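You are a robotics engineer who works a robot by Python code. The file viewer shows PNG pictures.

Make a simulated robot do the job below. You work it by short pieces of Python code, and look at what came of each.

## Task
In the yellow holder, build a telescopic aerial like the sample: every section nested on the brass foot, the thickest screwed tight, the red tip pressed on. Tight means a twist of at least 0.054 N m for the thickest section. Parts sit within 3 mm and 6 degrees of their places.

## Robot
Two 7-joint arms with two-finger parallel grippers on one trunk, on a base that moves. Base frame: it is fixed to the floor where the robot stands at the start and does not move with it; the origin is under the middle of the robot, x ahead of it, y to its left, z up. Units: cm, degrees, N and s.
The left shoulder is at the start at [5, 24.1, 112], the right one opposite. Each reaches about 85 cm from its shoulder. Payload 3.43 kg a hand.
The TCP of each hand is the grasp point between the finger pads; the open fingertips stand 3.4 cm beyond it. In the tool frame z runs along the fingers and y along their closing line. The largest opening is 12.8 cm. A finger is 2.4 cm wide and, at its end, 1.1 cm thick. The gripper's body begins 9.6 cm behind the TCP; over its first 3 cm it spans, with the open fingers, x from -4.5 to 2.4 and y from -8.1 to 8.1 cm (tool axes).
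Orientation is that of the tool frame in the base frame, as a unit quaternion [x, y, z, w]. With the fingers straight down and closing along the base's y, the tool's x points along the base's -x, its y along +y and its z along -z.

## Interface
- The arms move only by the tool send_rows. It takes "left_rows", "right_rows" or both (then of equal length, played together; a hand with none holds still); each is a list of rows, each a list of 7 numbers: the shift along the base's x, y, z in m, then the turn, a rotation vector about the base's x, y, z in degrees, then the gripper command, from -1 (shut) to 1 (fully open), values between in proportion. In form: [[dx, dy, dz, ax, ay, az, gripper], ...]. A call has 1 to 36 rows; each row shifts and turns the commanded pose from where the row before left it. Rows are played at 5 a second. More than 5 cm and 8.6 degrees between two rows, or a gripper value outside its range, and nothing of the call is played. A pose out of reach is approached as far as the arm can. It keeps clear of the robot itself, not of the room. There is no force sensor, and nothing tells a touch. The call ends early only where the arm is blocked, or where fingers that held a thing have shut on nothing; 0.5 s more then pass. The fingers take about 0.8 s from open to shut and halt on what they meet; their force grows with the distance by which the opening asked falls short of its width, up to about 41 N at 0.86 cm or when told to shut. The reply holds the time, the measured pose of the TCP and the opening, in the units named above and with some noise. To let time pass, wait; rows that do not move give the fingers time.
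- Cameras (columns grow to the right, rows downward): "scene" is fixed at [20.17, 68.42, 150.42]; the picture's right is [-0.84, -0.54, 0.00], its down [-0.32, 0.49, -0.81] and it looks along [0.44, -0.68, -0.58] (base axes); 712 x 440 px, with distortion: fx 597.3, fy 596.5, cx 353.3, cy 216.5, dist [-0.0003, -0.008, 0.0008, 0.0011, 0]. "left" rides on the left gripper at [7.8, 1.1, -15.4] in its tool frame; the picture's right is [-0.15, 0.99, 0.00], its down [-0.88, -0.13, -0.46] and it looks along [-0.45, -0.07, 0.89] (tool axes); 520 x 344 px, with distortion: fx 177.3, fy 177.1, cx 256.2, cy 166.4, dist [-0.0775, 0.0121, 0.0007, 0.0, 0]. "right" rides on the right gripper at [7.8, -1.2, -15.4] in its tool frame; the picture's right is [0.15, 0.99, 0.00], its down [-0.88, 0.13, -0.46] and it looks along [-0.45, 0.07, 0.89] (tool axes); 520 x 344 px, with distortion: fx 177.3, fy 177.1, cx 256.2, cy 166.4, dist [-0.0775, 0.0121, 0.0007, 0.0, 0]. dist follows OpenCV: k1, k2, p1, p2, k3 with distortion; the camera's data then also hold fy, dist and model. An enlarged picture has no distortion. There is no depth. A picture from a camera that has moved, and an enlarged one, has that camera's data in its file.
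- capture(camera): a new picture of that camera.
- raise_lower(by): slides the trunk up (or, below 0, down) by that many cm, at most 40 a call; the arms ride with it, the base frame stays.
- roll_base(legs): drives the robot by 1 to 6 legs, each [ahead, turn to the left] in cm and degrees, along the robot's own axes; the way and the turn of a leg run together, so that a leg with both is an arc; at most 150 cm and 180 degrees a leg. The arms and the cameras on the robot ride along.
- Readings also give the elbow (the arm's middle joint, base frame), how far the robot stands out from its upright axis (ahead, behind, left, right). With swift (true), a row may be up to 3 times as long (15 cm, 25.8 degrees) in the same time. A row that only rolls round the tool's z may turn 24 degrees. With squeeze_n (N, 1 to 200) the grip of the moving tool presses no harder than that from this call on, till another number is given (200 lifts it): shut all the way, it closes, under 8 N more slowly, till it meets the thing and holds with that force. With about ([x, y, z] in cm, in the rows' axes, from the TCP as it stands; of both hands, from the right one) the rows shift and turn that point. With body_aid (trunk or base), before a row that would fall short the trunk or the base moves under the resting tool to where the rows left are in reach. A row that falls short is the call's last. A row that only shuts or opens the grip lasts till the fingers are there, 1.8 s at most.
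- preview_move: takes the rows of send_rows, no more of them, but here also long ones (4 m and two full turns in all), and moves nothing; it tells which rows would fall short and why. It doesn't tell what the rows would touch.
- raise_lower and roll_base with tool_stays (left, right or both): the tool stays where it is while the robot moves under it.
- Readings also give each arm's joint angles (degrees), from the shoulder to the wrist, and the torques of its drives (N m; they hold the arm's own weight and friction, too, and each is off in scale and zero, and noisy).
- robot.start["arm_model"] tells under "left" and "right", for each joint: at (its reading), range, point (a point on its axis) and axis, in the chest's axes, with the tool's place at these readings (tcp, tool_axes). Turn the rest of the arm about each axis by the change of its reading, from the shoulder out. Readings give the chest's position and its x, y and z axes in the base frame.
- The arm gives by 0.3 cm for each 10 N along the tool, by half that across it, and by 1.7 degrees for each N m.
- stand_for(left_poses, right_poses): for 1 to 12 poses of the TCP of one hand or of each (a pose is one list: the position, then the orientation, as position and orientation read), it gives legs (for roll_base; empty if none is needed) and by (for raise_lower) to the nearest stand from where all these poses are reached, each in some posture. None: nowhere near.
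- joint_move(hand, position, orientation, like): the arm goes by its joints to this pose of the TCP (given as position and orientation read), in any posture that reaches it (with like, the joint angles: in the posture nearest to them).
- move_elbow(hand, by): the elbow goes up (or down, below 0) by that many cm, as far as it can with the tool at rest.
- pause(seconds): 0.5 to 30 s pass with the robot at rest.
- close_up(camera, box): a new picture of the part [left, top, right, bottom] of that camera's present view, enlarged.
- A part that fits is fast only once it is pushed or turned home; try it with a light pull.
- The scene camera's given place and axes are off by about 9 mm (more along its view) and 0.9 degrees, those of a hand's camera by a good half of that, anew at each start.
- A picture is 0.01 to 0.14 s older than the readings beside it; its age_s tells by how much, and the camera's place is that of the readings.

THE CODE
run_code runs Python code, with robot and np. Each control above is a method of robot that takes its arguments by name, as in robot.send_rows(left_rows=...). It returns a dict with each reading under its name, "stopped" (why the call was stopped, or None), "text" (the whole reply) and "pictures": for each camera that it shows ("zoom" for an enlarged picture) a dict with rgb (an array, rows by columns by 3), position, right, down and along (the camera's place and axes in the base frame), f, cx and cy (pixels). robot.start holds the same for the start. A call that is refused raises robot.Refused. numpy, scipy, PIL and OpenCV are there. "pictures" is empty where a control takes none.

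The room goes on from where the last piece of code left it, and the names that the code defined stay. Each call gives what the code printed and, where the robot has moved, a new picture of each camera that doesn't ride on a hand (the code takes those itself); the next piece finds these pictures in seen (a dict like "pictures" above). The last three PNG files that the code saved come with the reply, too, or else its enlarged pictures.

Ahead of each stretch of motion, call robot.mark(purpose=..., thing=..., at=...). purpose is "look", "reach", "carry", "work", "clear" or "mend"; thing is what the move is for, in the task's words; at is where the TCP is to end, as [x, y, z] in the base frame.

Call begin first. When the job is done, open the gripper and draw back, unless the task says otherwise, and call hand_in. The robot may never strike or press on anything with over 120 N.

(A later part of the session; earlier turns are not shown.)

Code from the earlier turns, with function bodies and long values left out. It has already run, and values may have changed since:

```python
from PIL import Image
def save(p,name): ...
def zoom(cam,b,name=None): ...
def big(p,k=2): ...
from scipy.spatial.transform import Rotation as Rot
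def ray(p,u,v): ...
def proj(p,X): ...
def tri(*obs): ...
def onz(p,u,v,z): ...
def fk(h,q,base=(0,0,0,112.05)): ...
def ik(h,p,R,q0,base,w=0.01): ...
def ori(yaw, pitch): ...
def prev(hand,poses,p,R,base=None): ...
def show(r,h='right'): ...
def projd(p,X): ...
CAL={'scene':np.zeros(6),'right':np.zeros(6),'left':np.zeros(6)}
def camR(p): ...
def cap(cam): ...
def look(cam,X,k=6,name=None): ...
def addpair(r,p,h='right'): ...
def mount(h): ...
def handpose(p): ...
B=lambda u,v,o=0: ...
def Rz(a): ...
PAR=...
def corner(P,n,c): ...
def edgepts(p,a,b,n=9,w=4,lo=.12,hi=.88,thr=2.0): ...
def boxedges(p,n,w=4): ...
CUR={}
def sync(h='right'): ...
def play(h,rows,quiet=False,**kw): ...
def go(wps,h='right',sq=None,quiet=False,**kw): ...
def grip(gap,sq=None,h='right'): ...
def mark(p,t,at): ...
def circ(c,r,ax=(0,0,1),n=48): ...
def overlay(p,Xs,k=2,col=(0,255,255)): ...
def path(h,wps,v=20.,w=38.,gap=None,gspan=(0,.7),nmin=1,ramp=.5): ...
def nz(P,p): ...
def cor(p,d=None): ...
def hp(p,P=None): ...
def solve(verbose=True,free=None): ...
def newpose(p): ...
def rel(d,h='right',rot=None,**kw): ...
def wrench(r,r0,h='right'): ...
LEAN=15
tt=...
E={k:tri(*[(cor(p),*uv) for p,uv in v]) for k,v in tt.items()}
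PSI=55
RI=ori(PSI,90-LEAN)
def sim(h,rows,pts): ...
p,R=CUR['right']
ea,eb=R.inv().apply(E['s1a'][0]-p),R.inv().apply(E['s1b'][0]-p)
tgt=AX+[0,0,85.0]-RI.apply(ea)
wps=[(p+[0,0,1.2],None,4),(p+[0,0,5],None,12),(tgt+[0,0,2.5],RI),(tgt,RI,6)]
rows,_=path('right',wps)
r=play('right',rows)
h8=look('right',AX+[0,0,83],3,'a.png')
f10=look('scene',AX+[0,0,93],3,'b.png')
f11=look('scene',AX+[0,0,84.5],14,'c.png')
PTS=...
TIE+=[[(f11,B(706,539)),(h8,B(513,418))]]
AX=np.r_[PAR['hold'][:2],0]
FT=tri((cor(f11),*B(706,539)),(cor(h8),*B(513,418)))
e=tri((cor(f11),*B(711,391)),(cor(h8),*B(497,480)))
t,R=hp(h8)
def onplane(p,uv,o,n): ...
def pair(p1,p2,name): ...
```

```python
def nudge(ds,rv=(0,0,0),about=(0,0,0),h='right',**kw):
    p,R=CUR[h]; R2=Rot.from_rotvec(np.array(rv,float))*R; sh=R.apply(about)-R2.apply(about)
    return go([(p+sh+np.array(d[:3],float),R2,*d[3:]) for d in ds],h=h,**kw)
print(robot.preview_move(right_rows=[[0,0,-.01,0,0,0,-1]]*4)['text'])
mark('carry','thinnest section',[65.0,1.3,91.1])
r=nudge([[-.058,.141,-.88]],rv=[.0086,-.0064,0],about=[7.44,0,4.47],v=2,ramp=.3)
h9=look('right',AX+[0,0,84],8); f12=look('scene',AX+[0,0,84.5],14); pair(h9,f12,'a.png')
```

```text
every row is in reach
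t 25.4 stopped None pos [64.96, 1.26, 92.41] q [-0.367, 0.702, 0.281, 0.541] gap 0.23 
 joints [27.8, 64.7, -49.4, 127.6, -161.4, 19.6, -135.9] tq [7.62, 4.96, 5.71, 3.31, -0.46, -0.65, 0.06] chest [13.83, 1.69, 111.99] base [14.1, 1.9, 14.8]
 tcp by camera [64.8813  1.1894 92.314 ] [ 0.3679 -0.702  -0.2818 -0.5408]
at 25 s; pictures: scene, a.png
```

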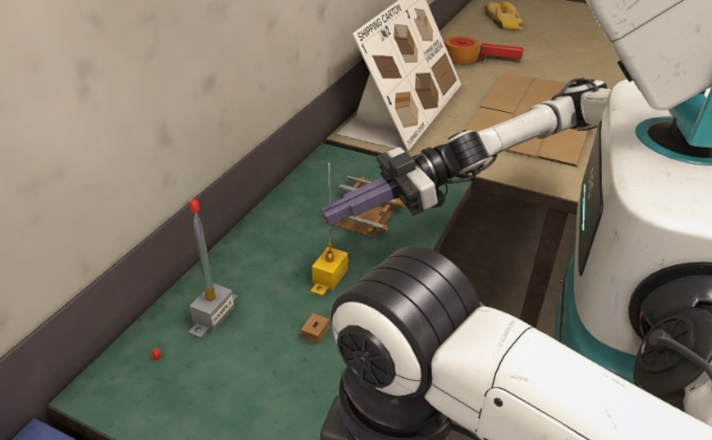

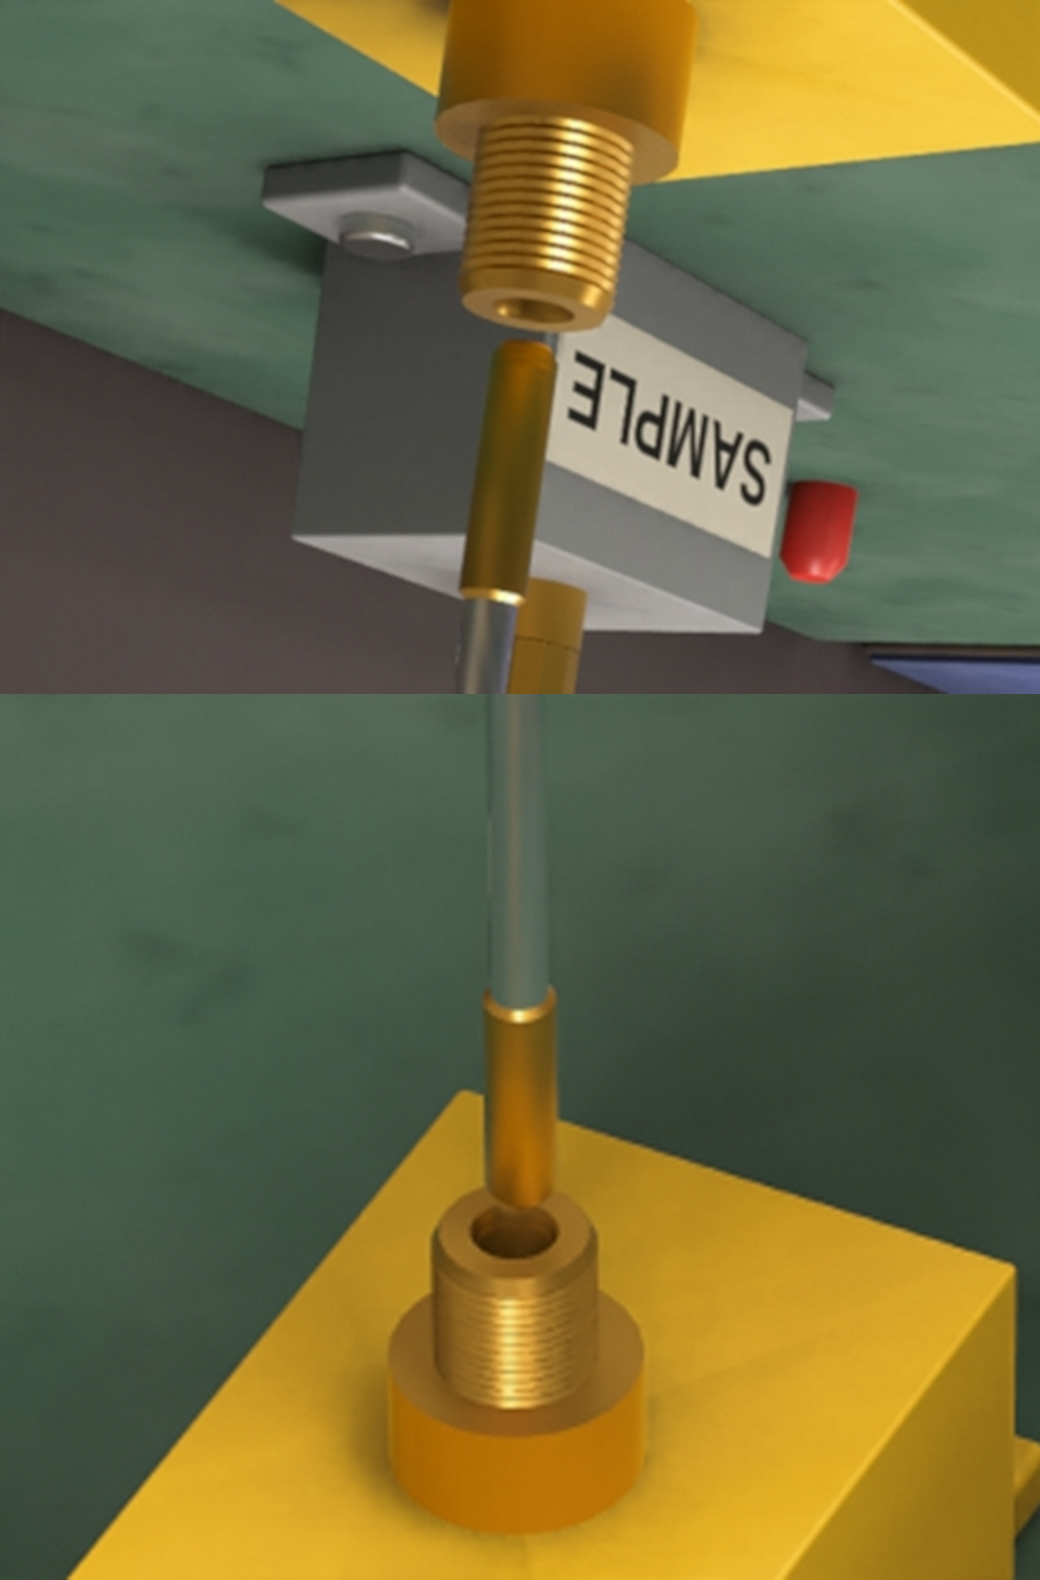

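```python
S2=lambda u,v:B(u+192,v,694)
def anchor(p,uv,X):
    k=newpose(p); o,d=ray(cor(p),*uv); e=(X-o)-d*((X-o)@d); PAR[k]=PAR[k]+np.r_[camR(p).T@e,0,0,0]; return e
FT=FT[0] if isinstance(FT,tuple) else FT
FT=onz(cor(f12),*S2(514.5,1232),83.727)
print(anchor(h9,B(535,309),FT))
e=tri((cor(f12),*S2(520.5,1187)),(cor(h9),*B(526.5,346))); d=FT-e[0]; print(e,d)
r0=r
if np.linalg.norm(d[:2])<.1:
    r=nudge([[d[0],d[1],-.12,.5],[d[0],d[1],-.6,1]],ramp=.2); print(wrench(r,r0))
    h10=look('right',AX+[0,0,84],8); f13=look('scene',AX+[0,0,84.5],14); pair(h10,f13,'a.png')
```

```text
[ 0.0738 -0.0357  0.0311]
(array([66.3479,  3.1216, 83.999 ]), [0.03, 0.03]) [ 0.0038  0.088  -0.272 ]
t 26.6 stopped None pos [65.03, 1.4, 91.72] q [-0.365, 0.702, 0.28, 0.543] gap 0.23 
 joints [21.8, 61.7, -43.3, 127.1, -157.2, 20.5, -143.4] tq [8.25, 4.99, 5.16, 3.88, -0.28, -0.77, -0.06] chest [13.83, 1.7, 111.93] base [14.1, 1.9, 14.8]
 tcp by camera [65.0623  1.3333 91.681 ] [ 0.3657 -0.7022 -0.28   -0.543 ]
[ 1.4262 -0.0962  0.075 ]
at 27 s; pictures: scene, a.png
```

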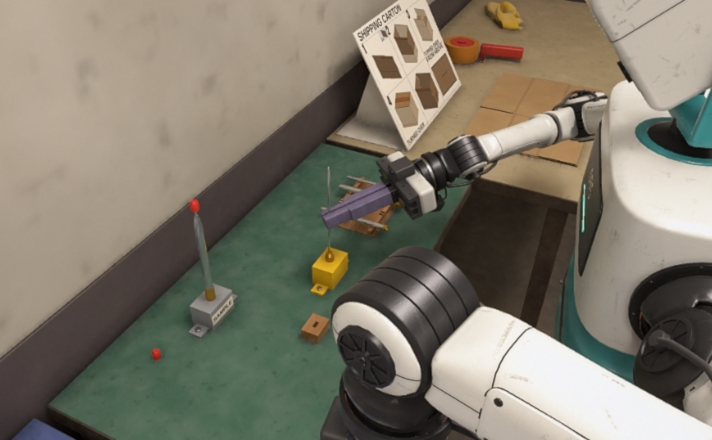

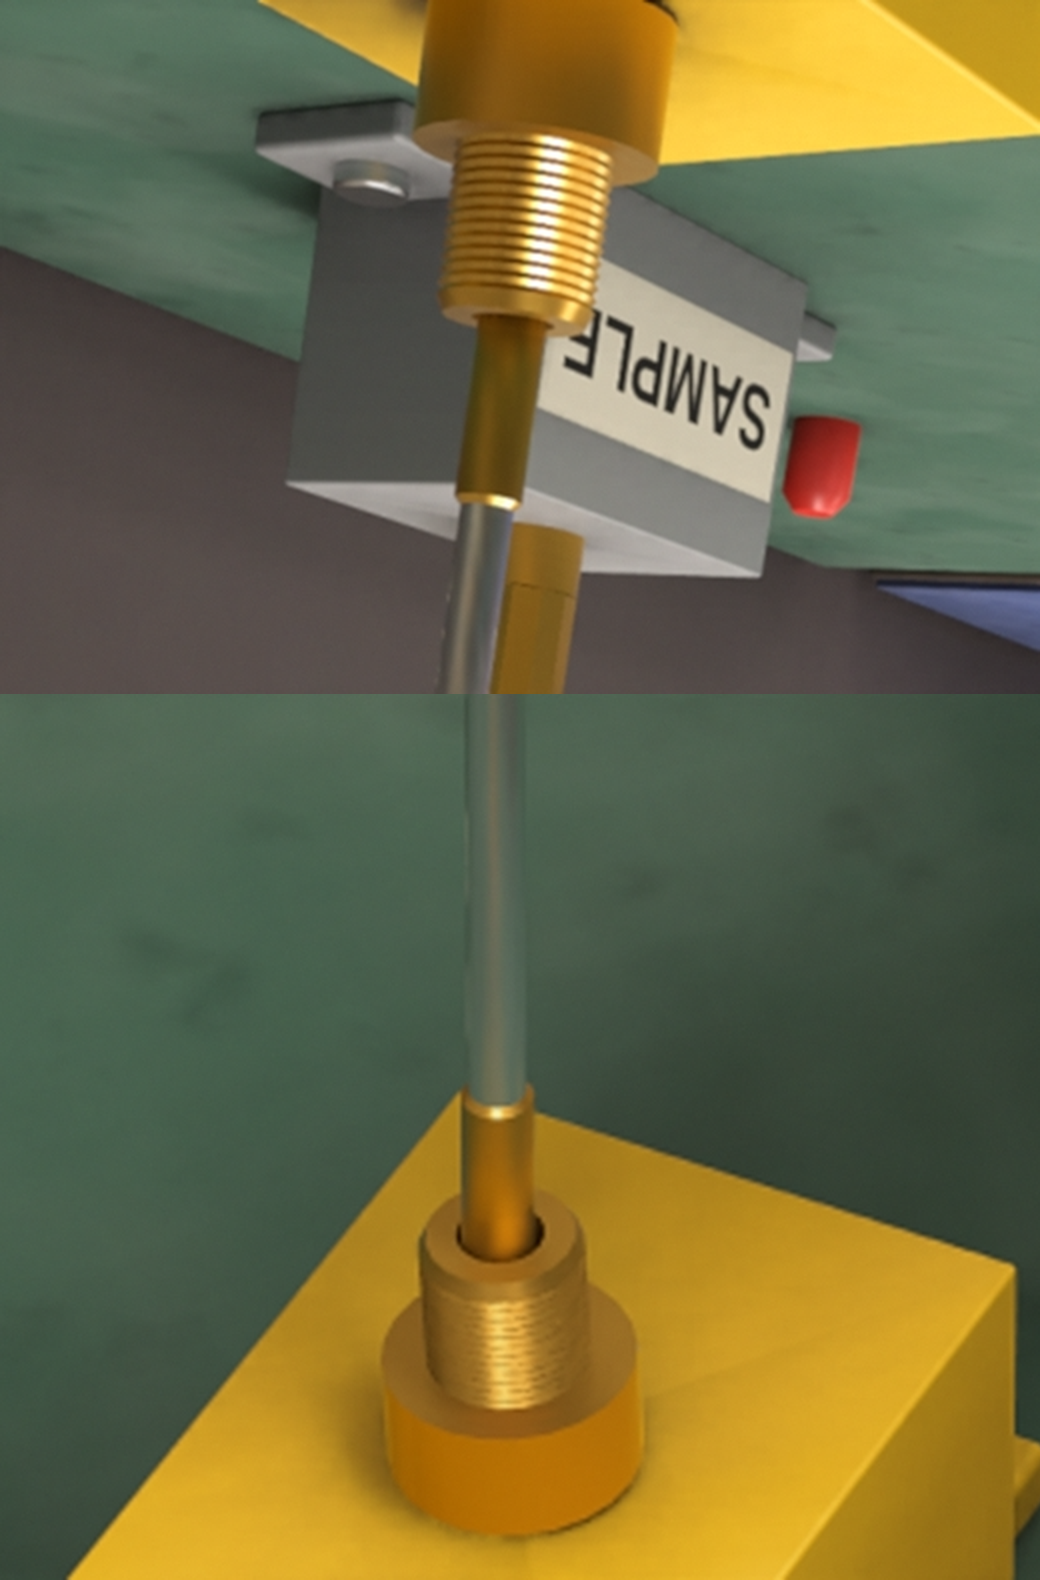

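```python
d=FT-onz(cor(f13),*S2(500.5,1235),83.755); print(d)
r0=r
r=nudge([[d[0]*.8,d[1]*.8,-.05,.4],[d[0]*.8,d[1]*.8,-.5,1]],ramp=.2); print(wrench(r,r0))
h11=look('right',AX+[0,0,84],8); f14=look('scene',AX+[0,0,84.5],14); pair(h11,f14,'a.png')
```

```text
[-0.0371 -0.0993 -0.028 ]
t 27.9 stopped None pos [64.93, 1.2, 91.4] q [-0.365, 0.702, 0.28, 0.544] gap 0.23 
 joints [20.7, 61.8, -42.9, 127.0, -158.0, 19.8, -143.2] tq [7.49, 4.72, 5.18, 4.04, -0.34, -0.83, 0.03] chest [13.83, 1.7, 111.93] base [14.1, 1.9, 14.8]
 tcp by camera [64.8659  1.2948 91.347 ] [ 0.3662 -0.7018 -0.2808 -0.5426]
[ 0.2899 -0.0012 -0.1013]
at 28 s; pictures: scene, a.png
```

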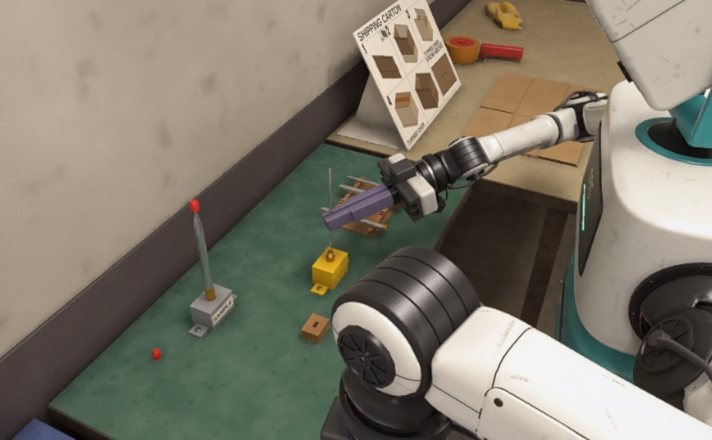

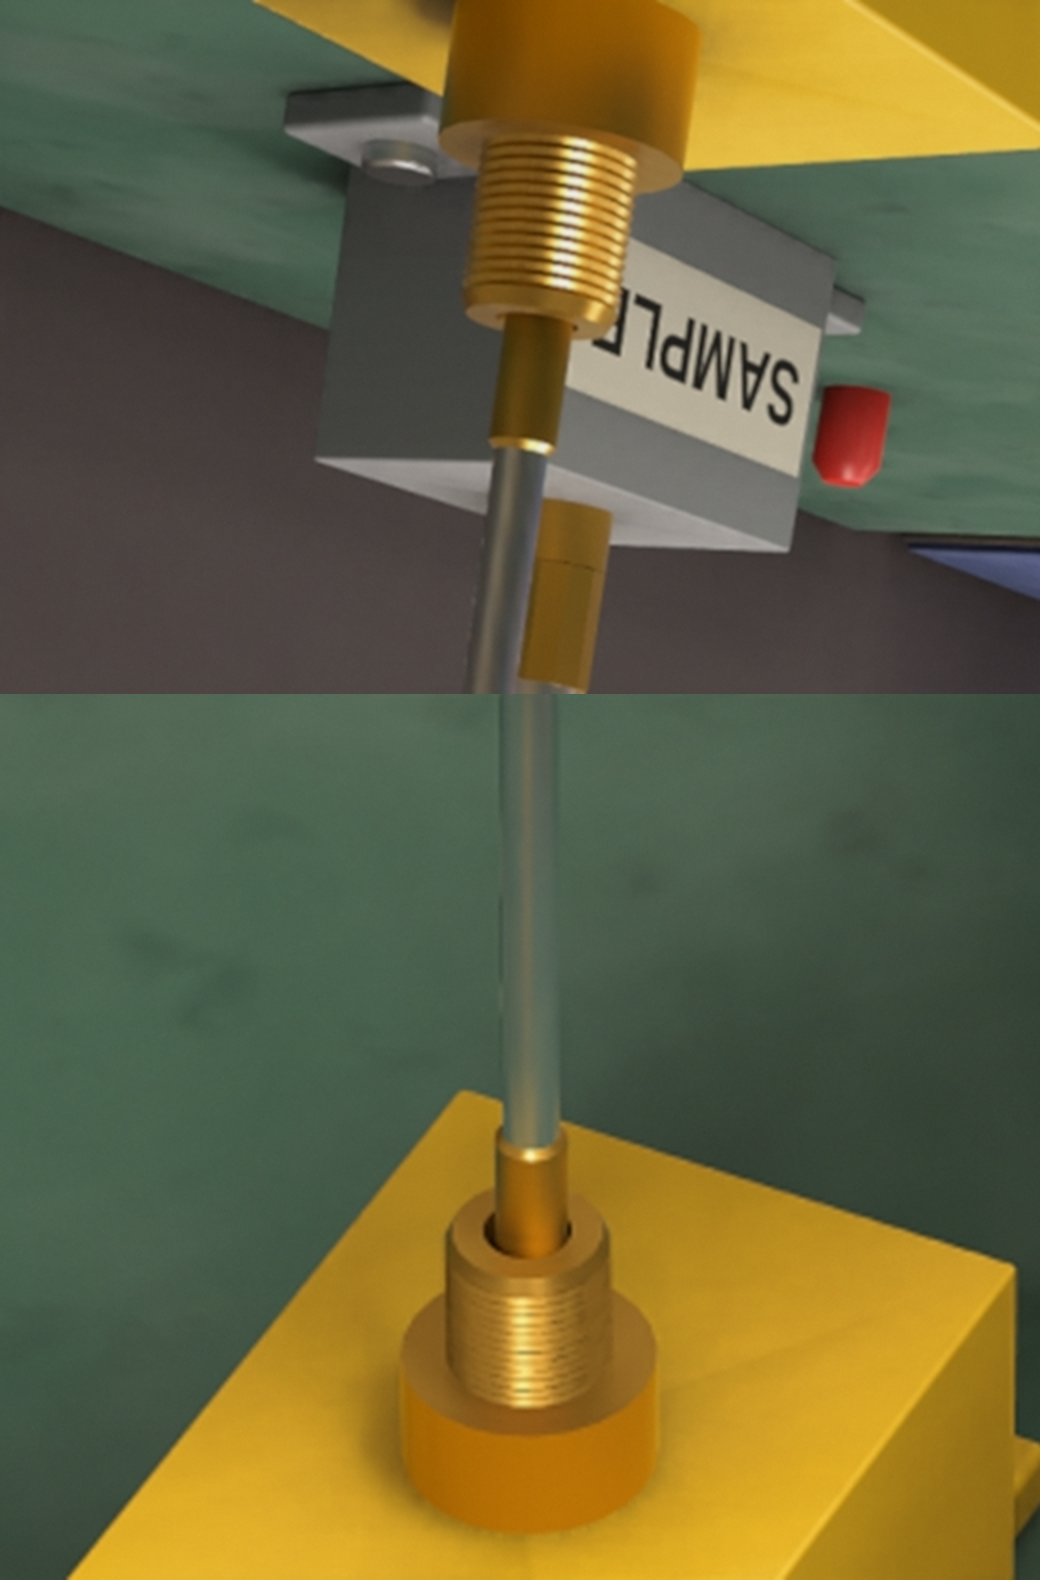

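```python
mark('work','thinnest section',[64.95,1.3,91.05])
r0=r
r=nudge([[.03,.03,-.38,1]],ramp=.2); print(wrench(r,r0))
h12=look('right',AX+[0,0,84],8); f15=look('scene',AX+[0,0,84.5],14); pair(h12,f15,'a.png')
```

```text
t 28.9 stopped None pos [65.04, 1.23, 91.05] q [-0.365, 0.701, 0.282, 0.544] gap 0.23 
 joints [20.8, 61.4, -43.2, 126.4, -158.0, 19.3, -143.4] tq [6.81, 5.78, 3.73, 2.34, -0.17, -0.24, -0.05] chest [13.79, 1.69, 111.94] base [14.09, 1.9, 14.8]
 tcp by camera [65.0117  1.2629 91.0318] [ 0.3661 -0.7015 -0.2811 -0.5429]
[-0.7938 -0.3146  3.0264]
at 29 s; pictures: scene, a.png
```

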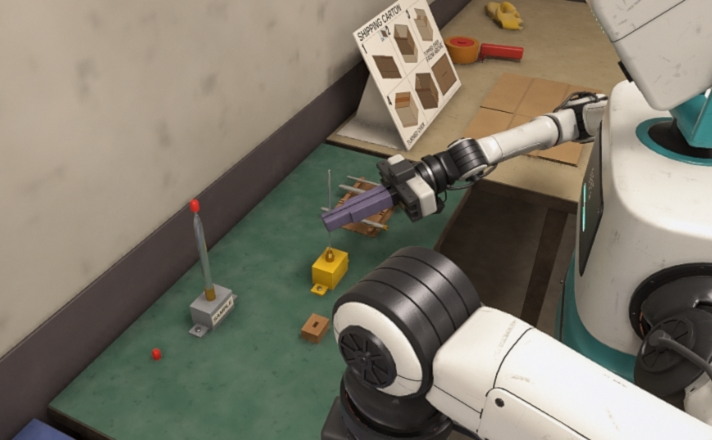

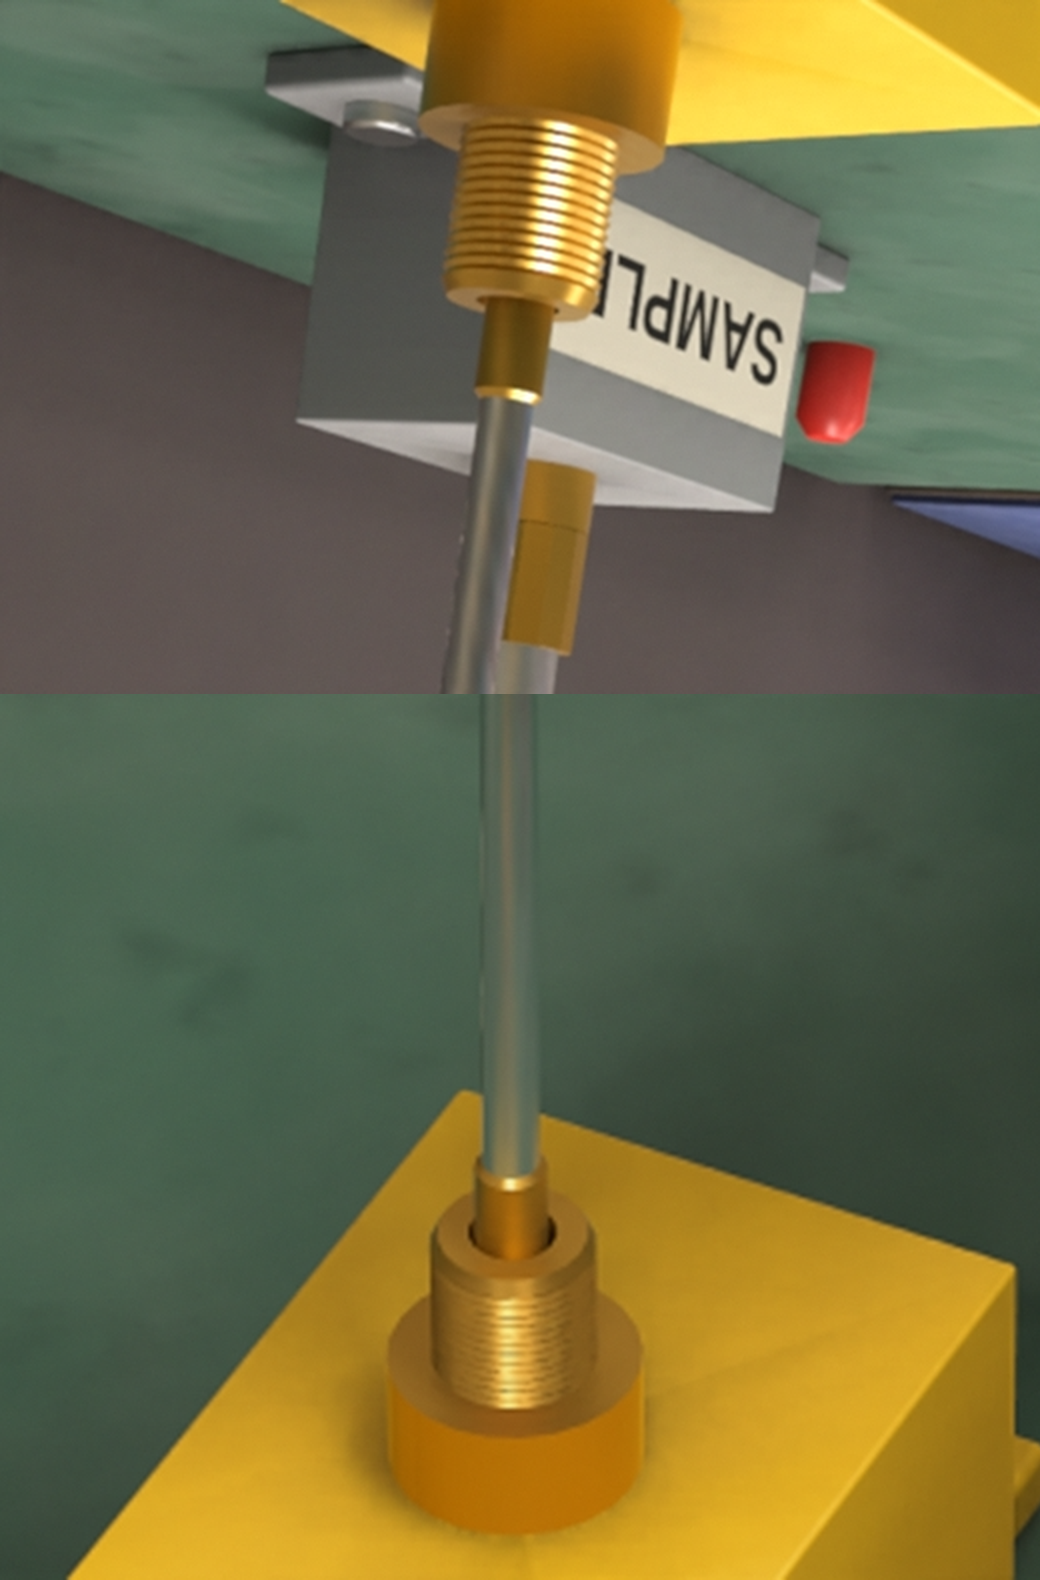

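```python
mark('clear','thinnest section',CUR['right'][0])
r=grip(2.6)
h13=look('right',AX+[0,0,92],1.6,'a.png'); f16=look('scene',AX+[0,0,92],3,'b.png'); h13b=look('right',AX+[0,0,99],6); f16b=look('scene',AX+[0,0,100],14); pair(h13b,f16b,'c.png')
```

```text
t 29.7 stopped None pos [64.92, 1.29, 90.86] q [-0.365, 0.701, 0.282, 0.544] gap 2.63 
 joints [20.4, 61.3, -43.1, 126.2, -158.3, 19.1, -143.5] tq [7.25, 4.87, 5.13, 3.87, -0.32, -0.76, 0.02] chest [13.83, 1.7, 111.93] base [14.1, 1.9, 14.8]
 tcp by camera [64.9962  1.3573 90.928 ] [ 0.3651 -0.7012 -0.2813 -0.5439]
at 30 s; pictures: scene, a.png, b.png, c.png
```

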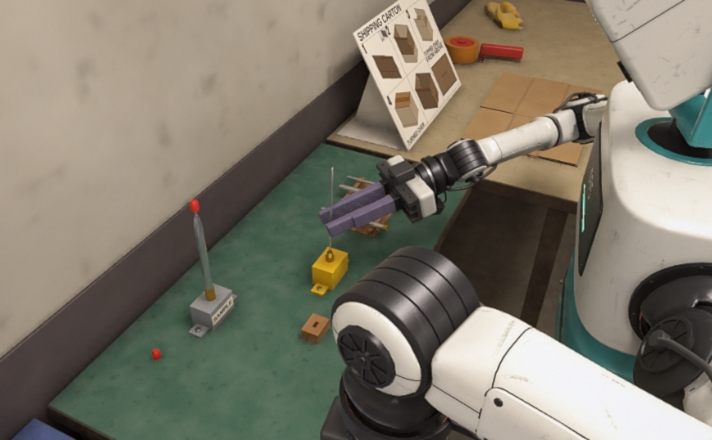

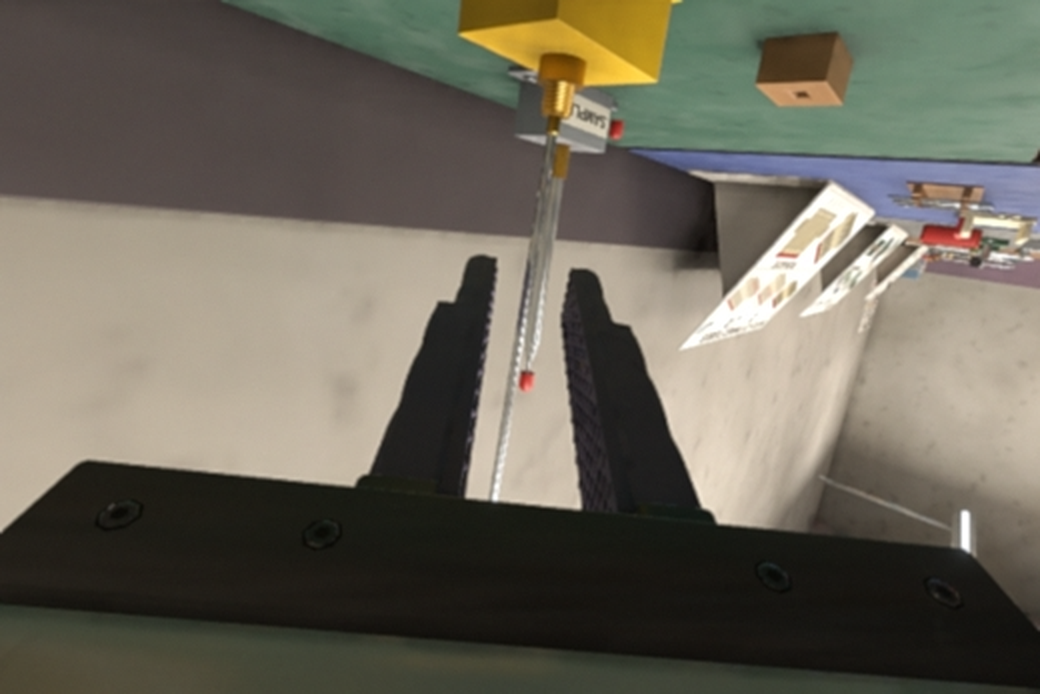

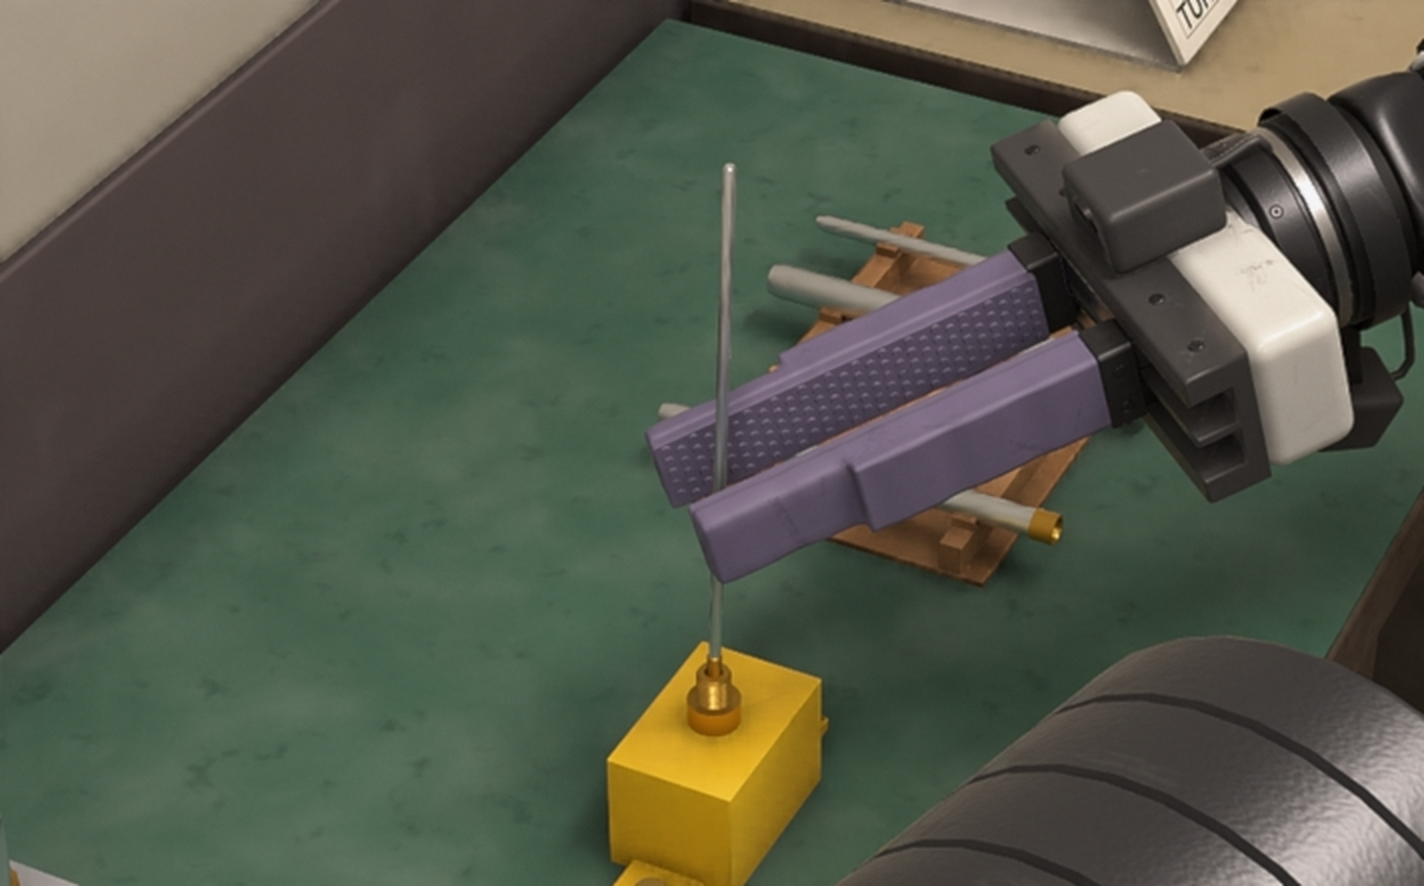

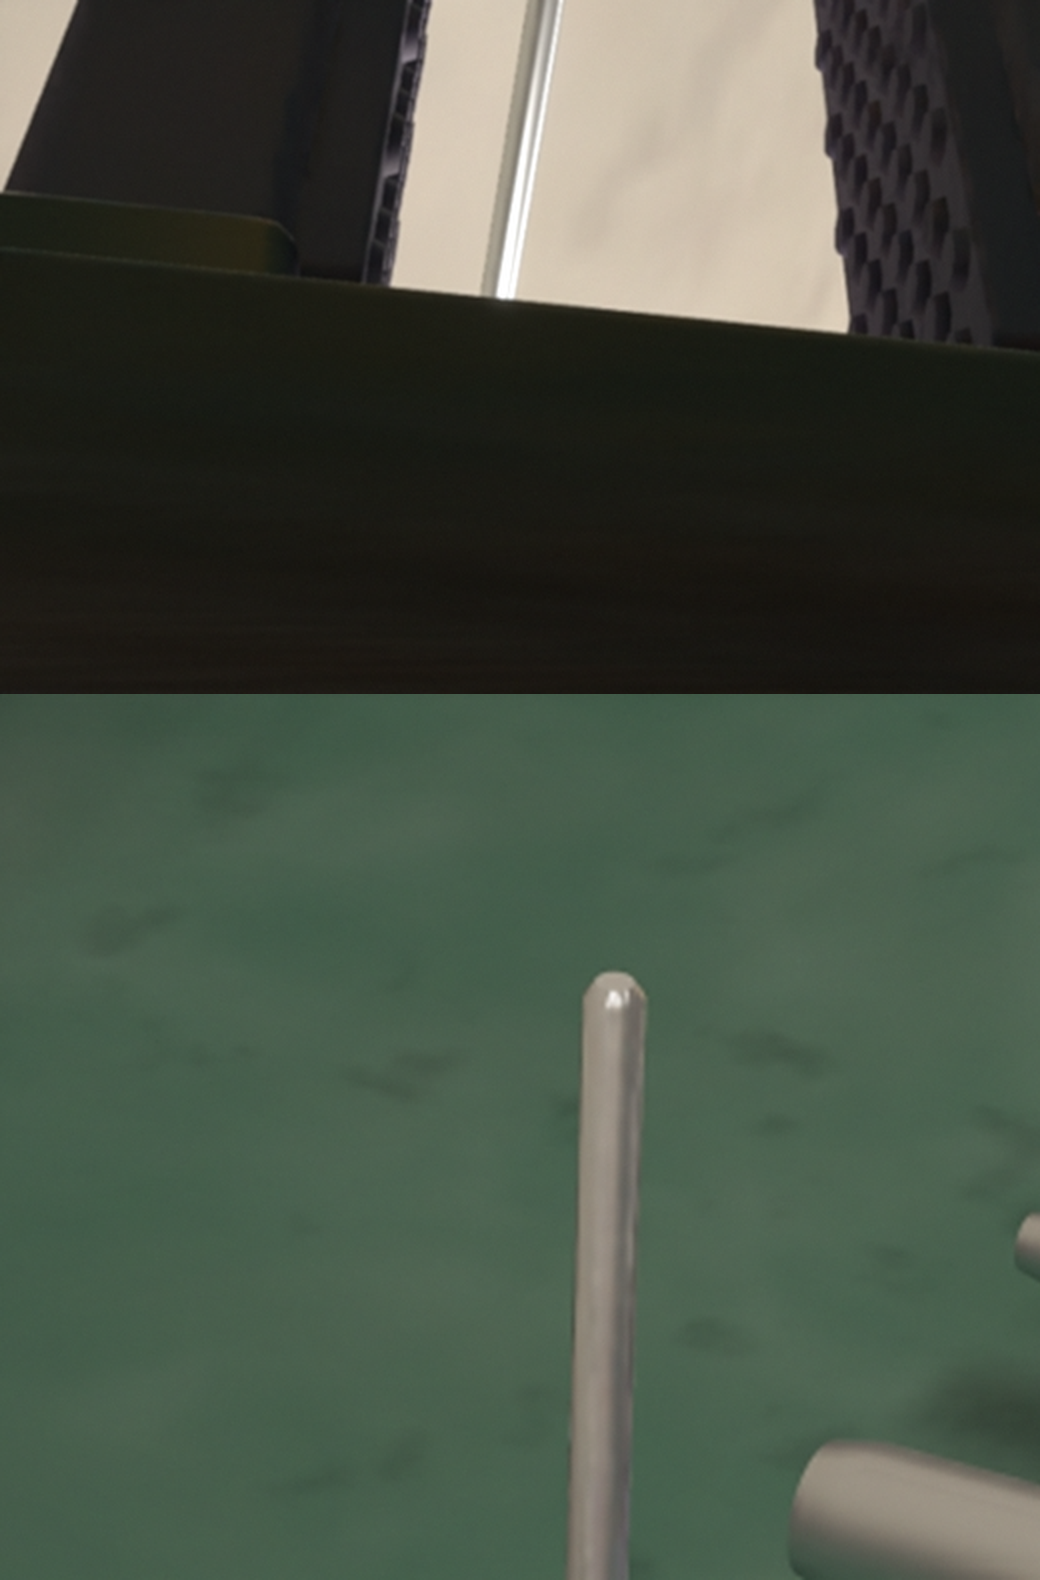

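```python
E={k:tri(*[(cor(p),*uv) for p,uv in v]) for k,v in tt.items()}
YAW=7.35; U=Rz(YAW)@[1,0,0]; RP=ori(YAW,-LEAN)
G2=E['s2a'][0]+U*7.0; G2[2]=79.63; TG=G2-RP.apply([0,0,2.5]); print(TG)
p,R=CUR['right']; back=-Rz(PSI)@[1,0,0]
wps=[(p+back*3.5+[0,0,.8],None,8),(TG+[0,0,7],RP),(TG+[0,0,2.5],RP,10)]
rows,_=path('right',wps); s=sim('right',rows,[[1.2,2.4,3.4],[1.2,-2.4,3.4],[9,-1.2,-16]]); print(s[:9].round(1),s[:,[5,8,11]].min(0)); tx=robot.preview_move(right_rows=rows+[[0,0,-.025,0,0,0,0]])['text']; print(tx)
if tx=='every row is in reach':
    mark('reach','second section',TG); r=play('right',rows)
    k5=look('right',G2+[-1,0,0],2.5,'a.png'); f17=look('scene',G2+[0,0,1],5,'b.png')
```

```text
[ 73.0612 -24.7576  82.0448]
[[ 64.8   1.1  91.   64.6   4.9  89.   68.5   2.2  89.   55.6 -14.1  86.3]
 [ 64.3   0.4  91.2  64.1   4.2  89.2  68.    1.5  89.2  55.1 -14.8  86.5]
 [ 63.7  -0.8  91.5  63.5   3.   89.4  67.4   0.3  89.4  54.4 -16.   86.9]
 [ 63.6  -2.2  91.6  63.3   1.6  89.4  67.2  -1.3  89.3  53.7 -17.3  87.9]
 [ 64.   -3.8  91.5  63.7  -0.1  89.2  67.4  -3.2  88.9  53.3 -18.7  89.4]
 [ 64.7  -5.5  91.3  64.4  -2.   88.8  67.9  -5.2  88.3  53.3 -19.9  91.2]
 [ 65.5  -7.2  91.1  65.   -3.8  88.4  68.3  -7.2  87.8  53.4 -21.   93. ]
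 [ 66.2  -8.9  90.9  65.6  -5.6  88.1  68.7  -9.2  87.4  53.8 -21.9  94.9]
 [ 66.9 -10.6  90.7  66.2  -7.5  87.8  69.1 -11.3  87.   54.5 -22.7  96.7]] [81.5712 81.5712 86.2913]
every row is in reach
t 34.4 stopped None pos [72.99, -24.93, 84.44] q [-0.064, 0.989, -0.007, -0.132] gap 2.63 
 joints [76.8, 47.6, -74.7, 60.4, -95.3, 104.7, -160.5] tq [14.27, 1.07, 4.74, 0.81, -0.07, 0.3, 0.04] chest [13.83, 1.7, 111.97] base [14.1, 1.9, 14.8]
 tcp by camera [ 73.069  -24.8443  84.3658] [ 0.0655 -0.9891  0.0073  0.1316]
at 34 s; pictures: scene, a.png, b.png
```

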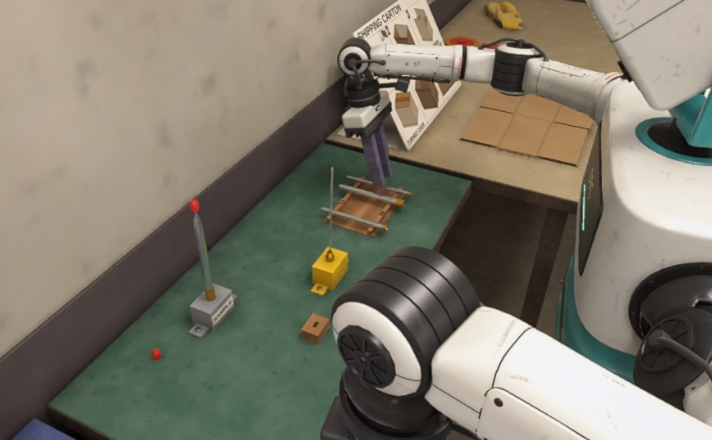

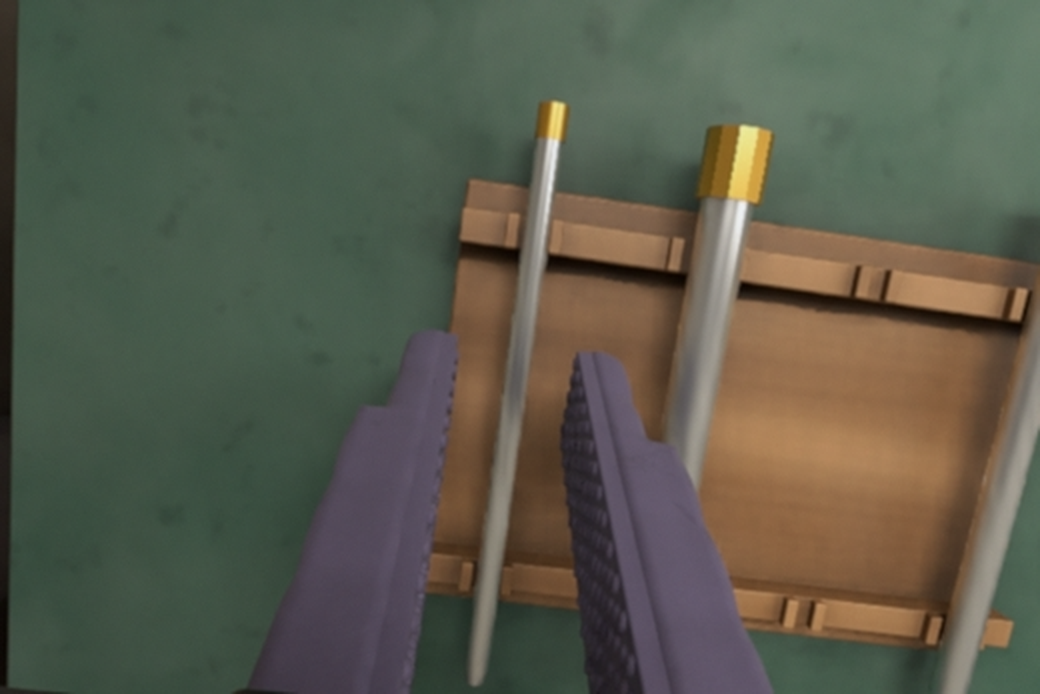

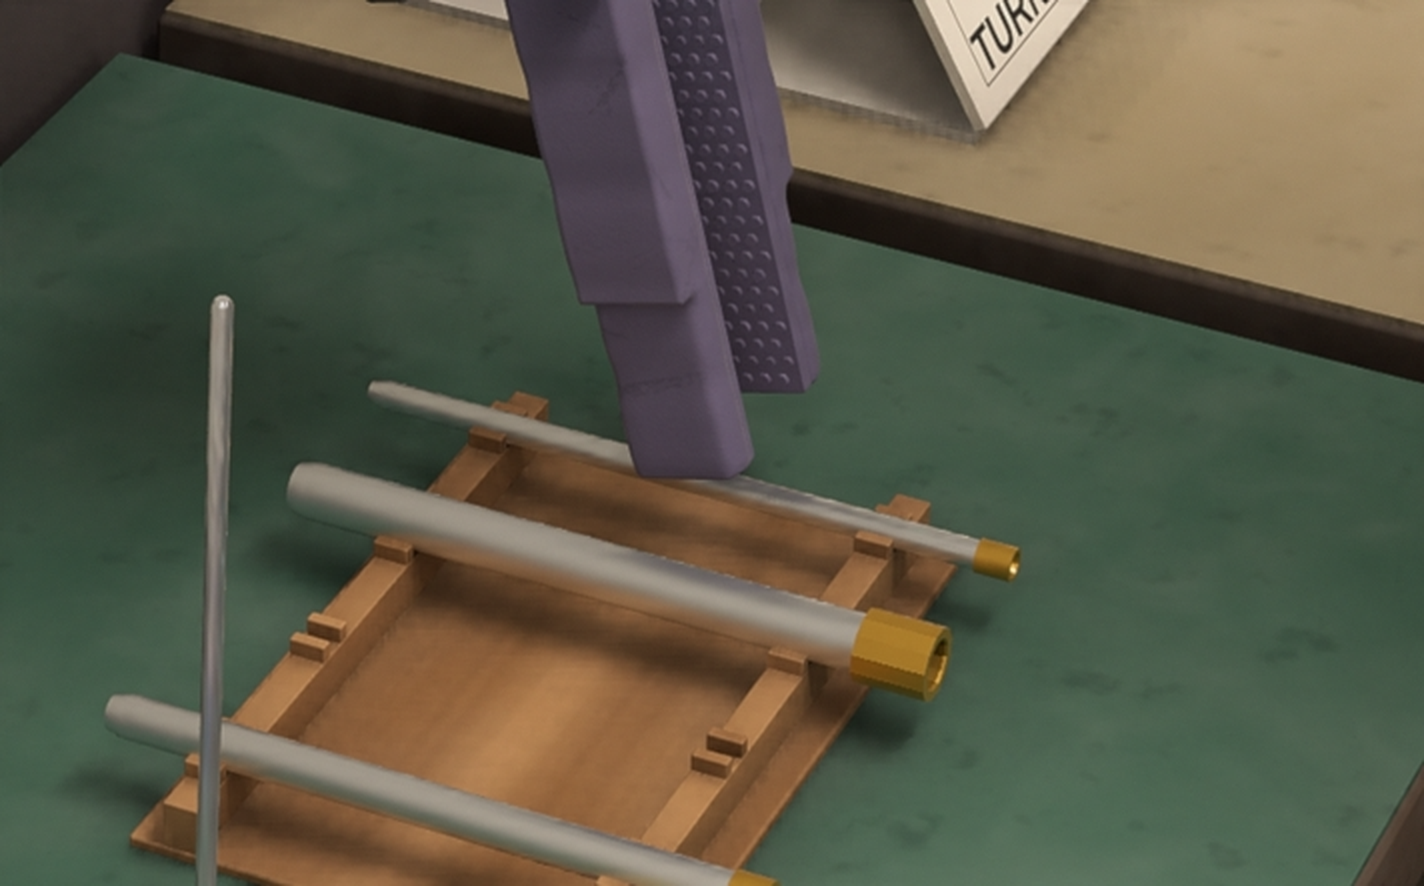

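```python
def centre_on(k,uv1,uv2,z):
    t,R=hp(k); a,b=onz(cor(k),*uv1,z),onz(cor(k),*uv2,z); at,bt=R.T@(a-t),R.T@(b-t)
    y=np.interp(0,[bt[0],at[0]],[bt[1],at[1]]); dy=np.arctan2(bt[1]-at[1],np.linalg.norm(b-a)); print('len',np.linalg.norm(b-a),'y off',y,'dyaw',np.degrees(dy),a,b); return a,b,R[:,1]*y,dy
a2,b2_,dy,dyaw=centre_on(k5,B(554,102),B(475,685),79.63)
t,R=hp(k5); print('finger pred',proj(cor(f17),t+R@[1.2,-1.39,3.4])*2+.5)
r=nudge([[dy[0],dy[1],82.1-t[2]]],rv=[0,0,dyaw],v=5,gap=2.0)
r=grip(0,sq=18)
k6=look('right',G2+[-2,0,0],3); f18=look('scene',G2+[0,0,1],5); pair(k6,f18,'a.png')
RT=onz(cor(f17),*B(222,300),100.6); print('rod top',RT)
```

```text
len 15.216659374449636 y off 0.17753928144494552 dyaw 0.07411236352834305 [ 65.4434 -25.6553  79.63  ] [ 80.5231 -23.618   79.63  ]
finger pred [800.766  394.5682]
t 35.9 stopped None pos [72.93, -24.68, 82.25] q [-0.064, 0.989, -0.007, -0.132] gap 2.12 
 joints [74.7, 47.1, -75.1, 59.8, -95.7, 102.2, -160.7] tq [14.77, 2.68, 4.86, 1.08, 0.02, 0.28, 0.01] chest [13.83, 1.7, 111.96] base [14.1, 1.9, 14.8]
 tcp by camera [ 72.8714 -24.8522  82.1493] [ 0.0642 -0.9892  0.0079  0.1316]
t 37.7 stopped None pos [72.93, -24.7, 82.25] q [-0.064, 0.989, -0.007, -0.132] gap 0.6 
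 joints [74.7, 47.1, -75.1, 59.8, -95.7, 102.2, -160.7] tq [14.76, 1.97, 4.49, 1.24, -0.07, 0.24, -0.01] chest [13.83, 1.7, 111.96] base [14.1, 1.9, 14.8]
 tcp by camera [ 72.8769 -24.8563  82.1545] [ 0.0641 -0.9892  0.0079  0.1315]
rod top [ 66.2791   2.3666 100.6   ]
at 38 s; pictures: scene, a.png
```

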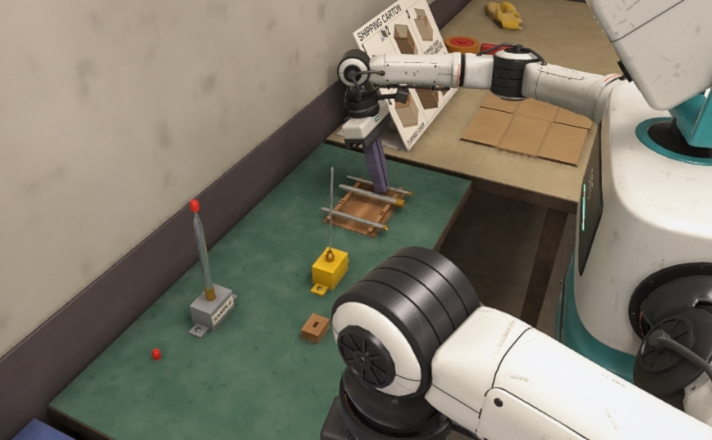

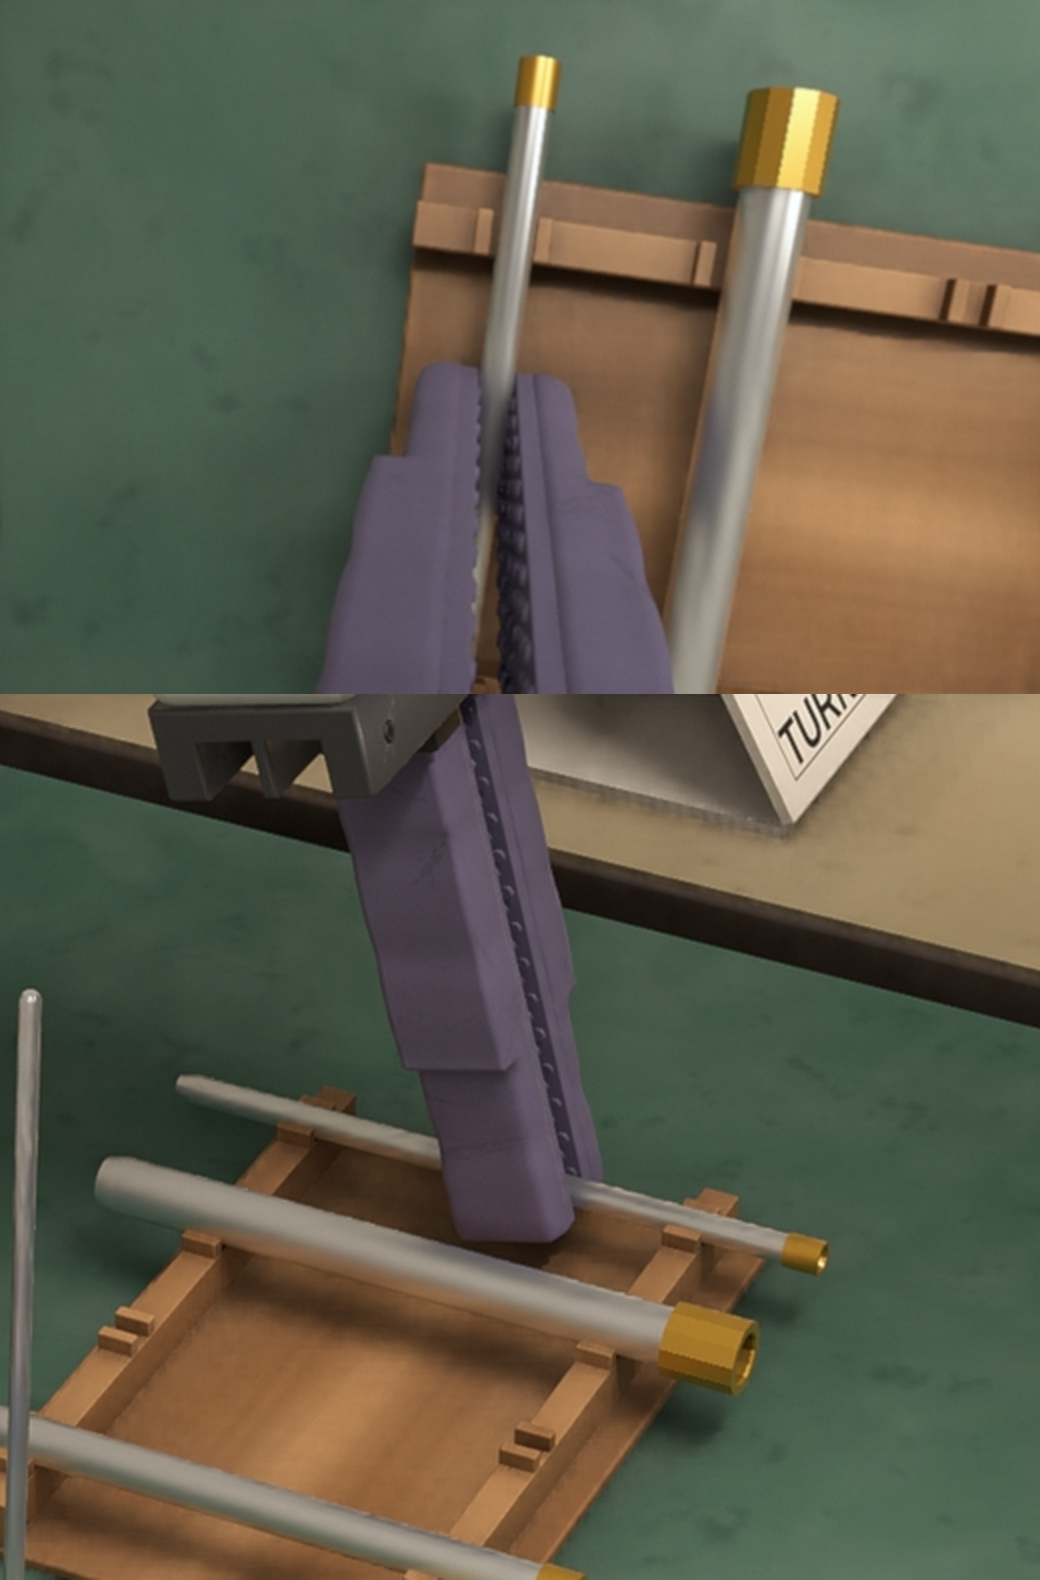

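```python
PSI=48; RI=ori(PSI,90-LEAN)
def carry_over(ea,top,thing,dz=.8):
    p,R=CUR['right']; tgt=top+[0,0,dz]-RI.apply(ea)
    wps=[(p+[0,0,1.2],None,4),(p+[0,0,4],None,12),(tgt+[.5,-4,1.6],RI),(tgt+[0,0,1.2],RI,9),(tgt,RI,4)]
    rows,_=path('right',wps); s=sim('right',rows,[ea,[9,-1.2,-16]]); print(s[-9:].round(1))
    tx=robot.preview_move(right_rows=rows+[[0,0,-.045,0,0,0,-1]]*4)['text']; print(tx)
    assert tx=='every row is in reach'
    mark('carry',thing,tgt); return play('right',rows)
t,R=hp(k6); ea=R.T@(onz(cor(k6),*B(540,57),79.63)-t); print(ea); ea[1]=0
r=carry_over(ea,RT,'second section'); print(r['right_elbow'])
h14=look('right',RT+[0,0,.5],8); f19=look('scene',RT+[0,0,.5],14); pair(h14,f19,'a.png'); f20=look('scene',RT+[0,0,7],3,'b.png')
```

```text
[ 6.6766 -0.0225  4.4386]
[[ 66.8  -8.4 105.1  66.2  -7.8  97.1  53.7 -21.1 106.7]
 [ 66.2  -6.7 107.   66.4  -5.7  99.   53.6 -20.  106.4]
 [ 65.6  -5.1 108.8  66.6  -3.6 101.   53.7 -18.8 106.2]
 [ 65.2  -3.4 110.   66.6  -1.6 102.3  53.8 -17.3 106. ]
 [ 64.8  -1.7 110.4  66.5   0.2 102.8  53.8 -15.7 105.9]
 [ 64.7  -0.3 110.1  66.4   1.6 102.5  53.7 -14.3 105.5]
 [ 64.6   0.4 109.6  66.3   2.3 102.   53.6 -13.7 105. ]
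 [ 64.6   0.5 109.2  66.3   2.4 101.6  53.6 -13.6 104.6]
 [ 64.6   0.5 109.   66.3   2.4 101.4  53.6 -13.6 104.4]]
every row is in reach
t 42.5 stopped None pos [64.66, 0.6, 109.08] q [-0.322, 0.725, 0.249, 0.556] gap 0.6 
 joints [67.0, 69.6, -57.2, 138.9, -138.2, 43.9, -127.9] tq [8.2, 1.58, 5.53, 0.06, -0.79, -0.53, 0.04] chest [13.83, 1.7, 111.95] base [14.1, 1.9, 14.8]
 tcp by camera [ 64.7571   0.7125 108.956 ] [ 0.321  -0.7248 -0.2477 -0.557 ]
[43.38, -44.98, 107.95]
at 43 s; pictures: scene, a.png, b.png
```

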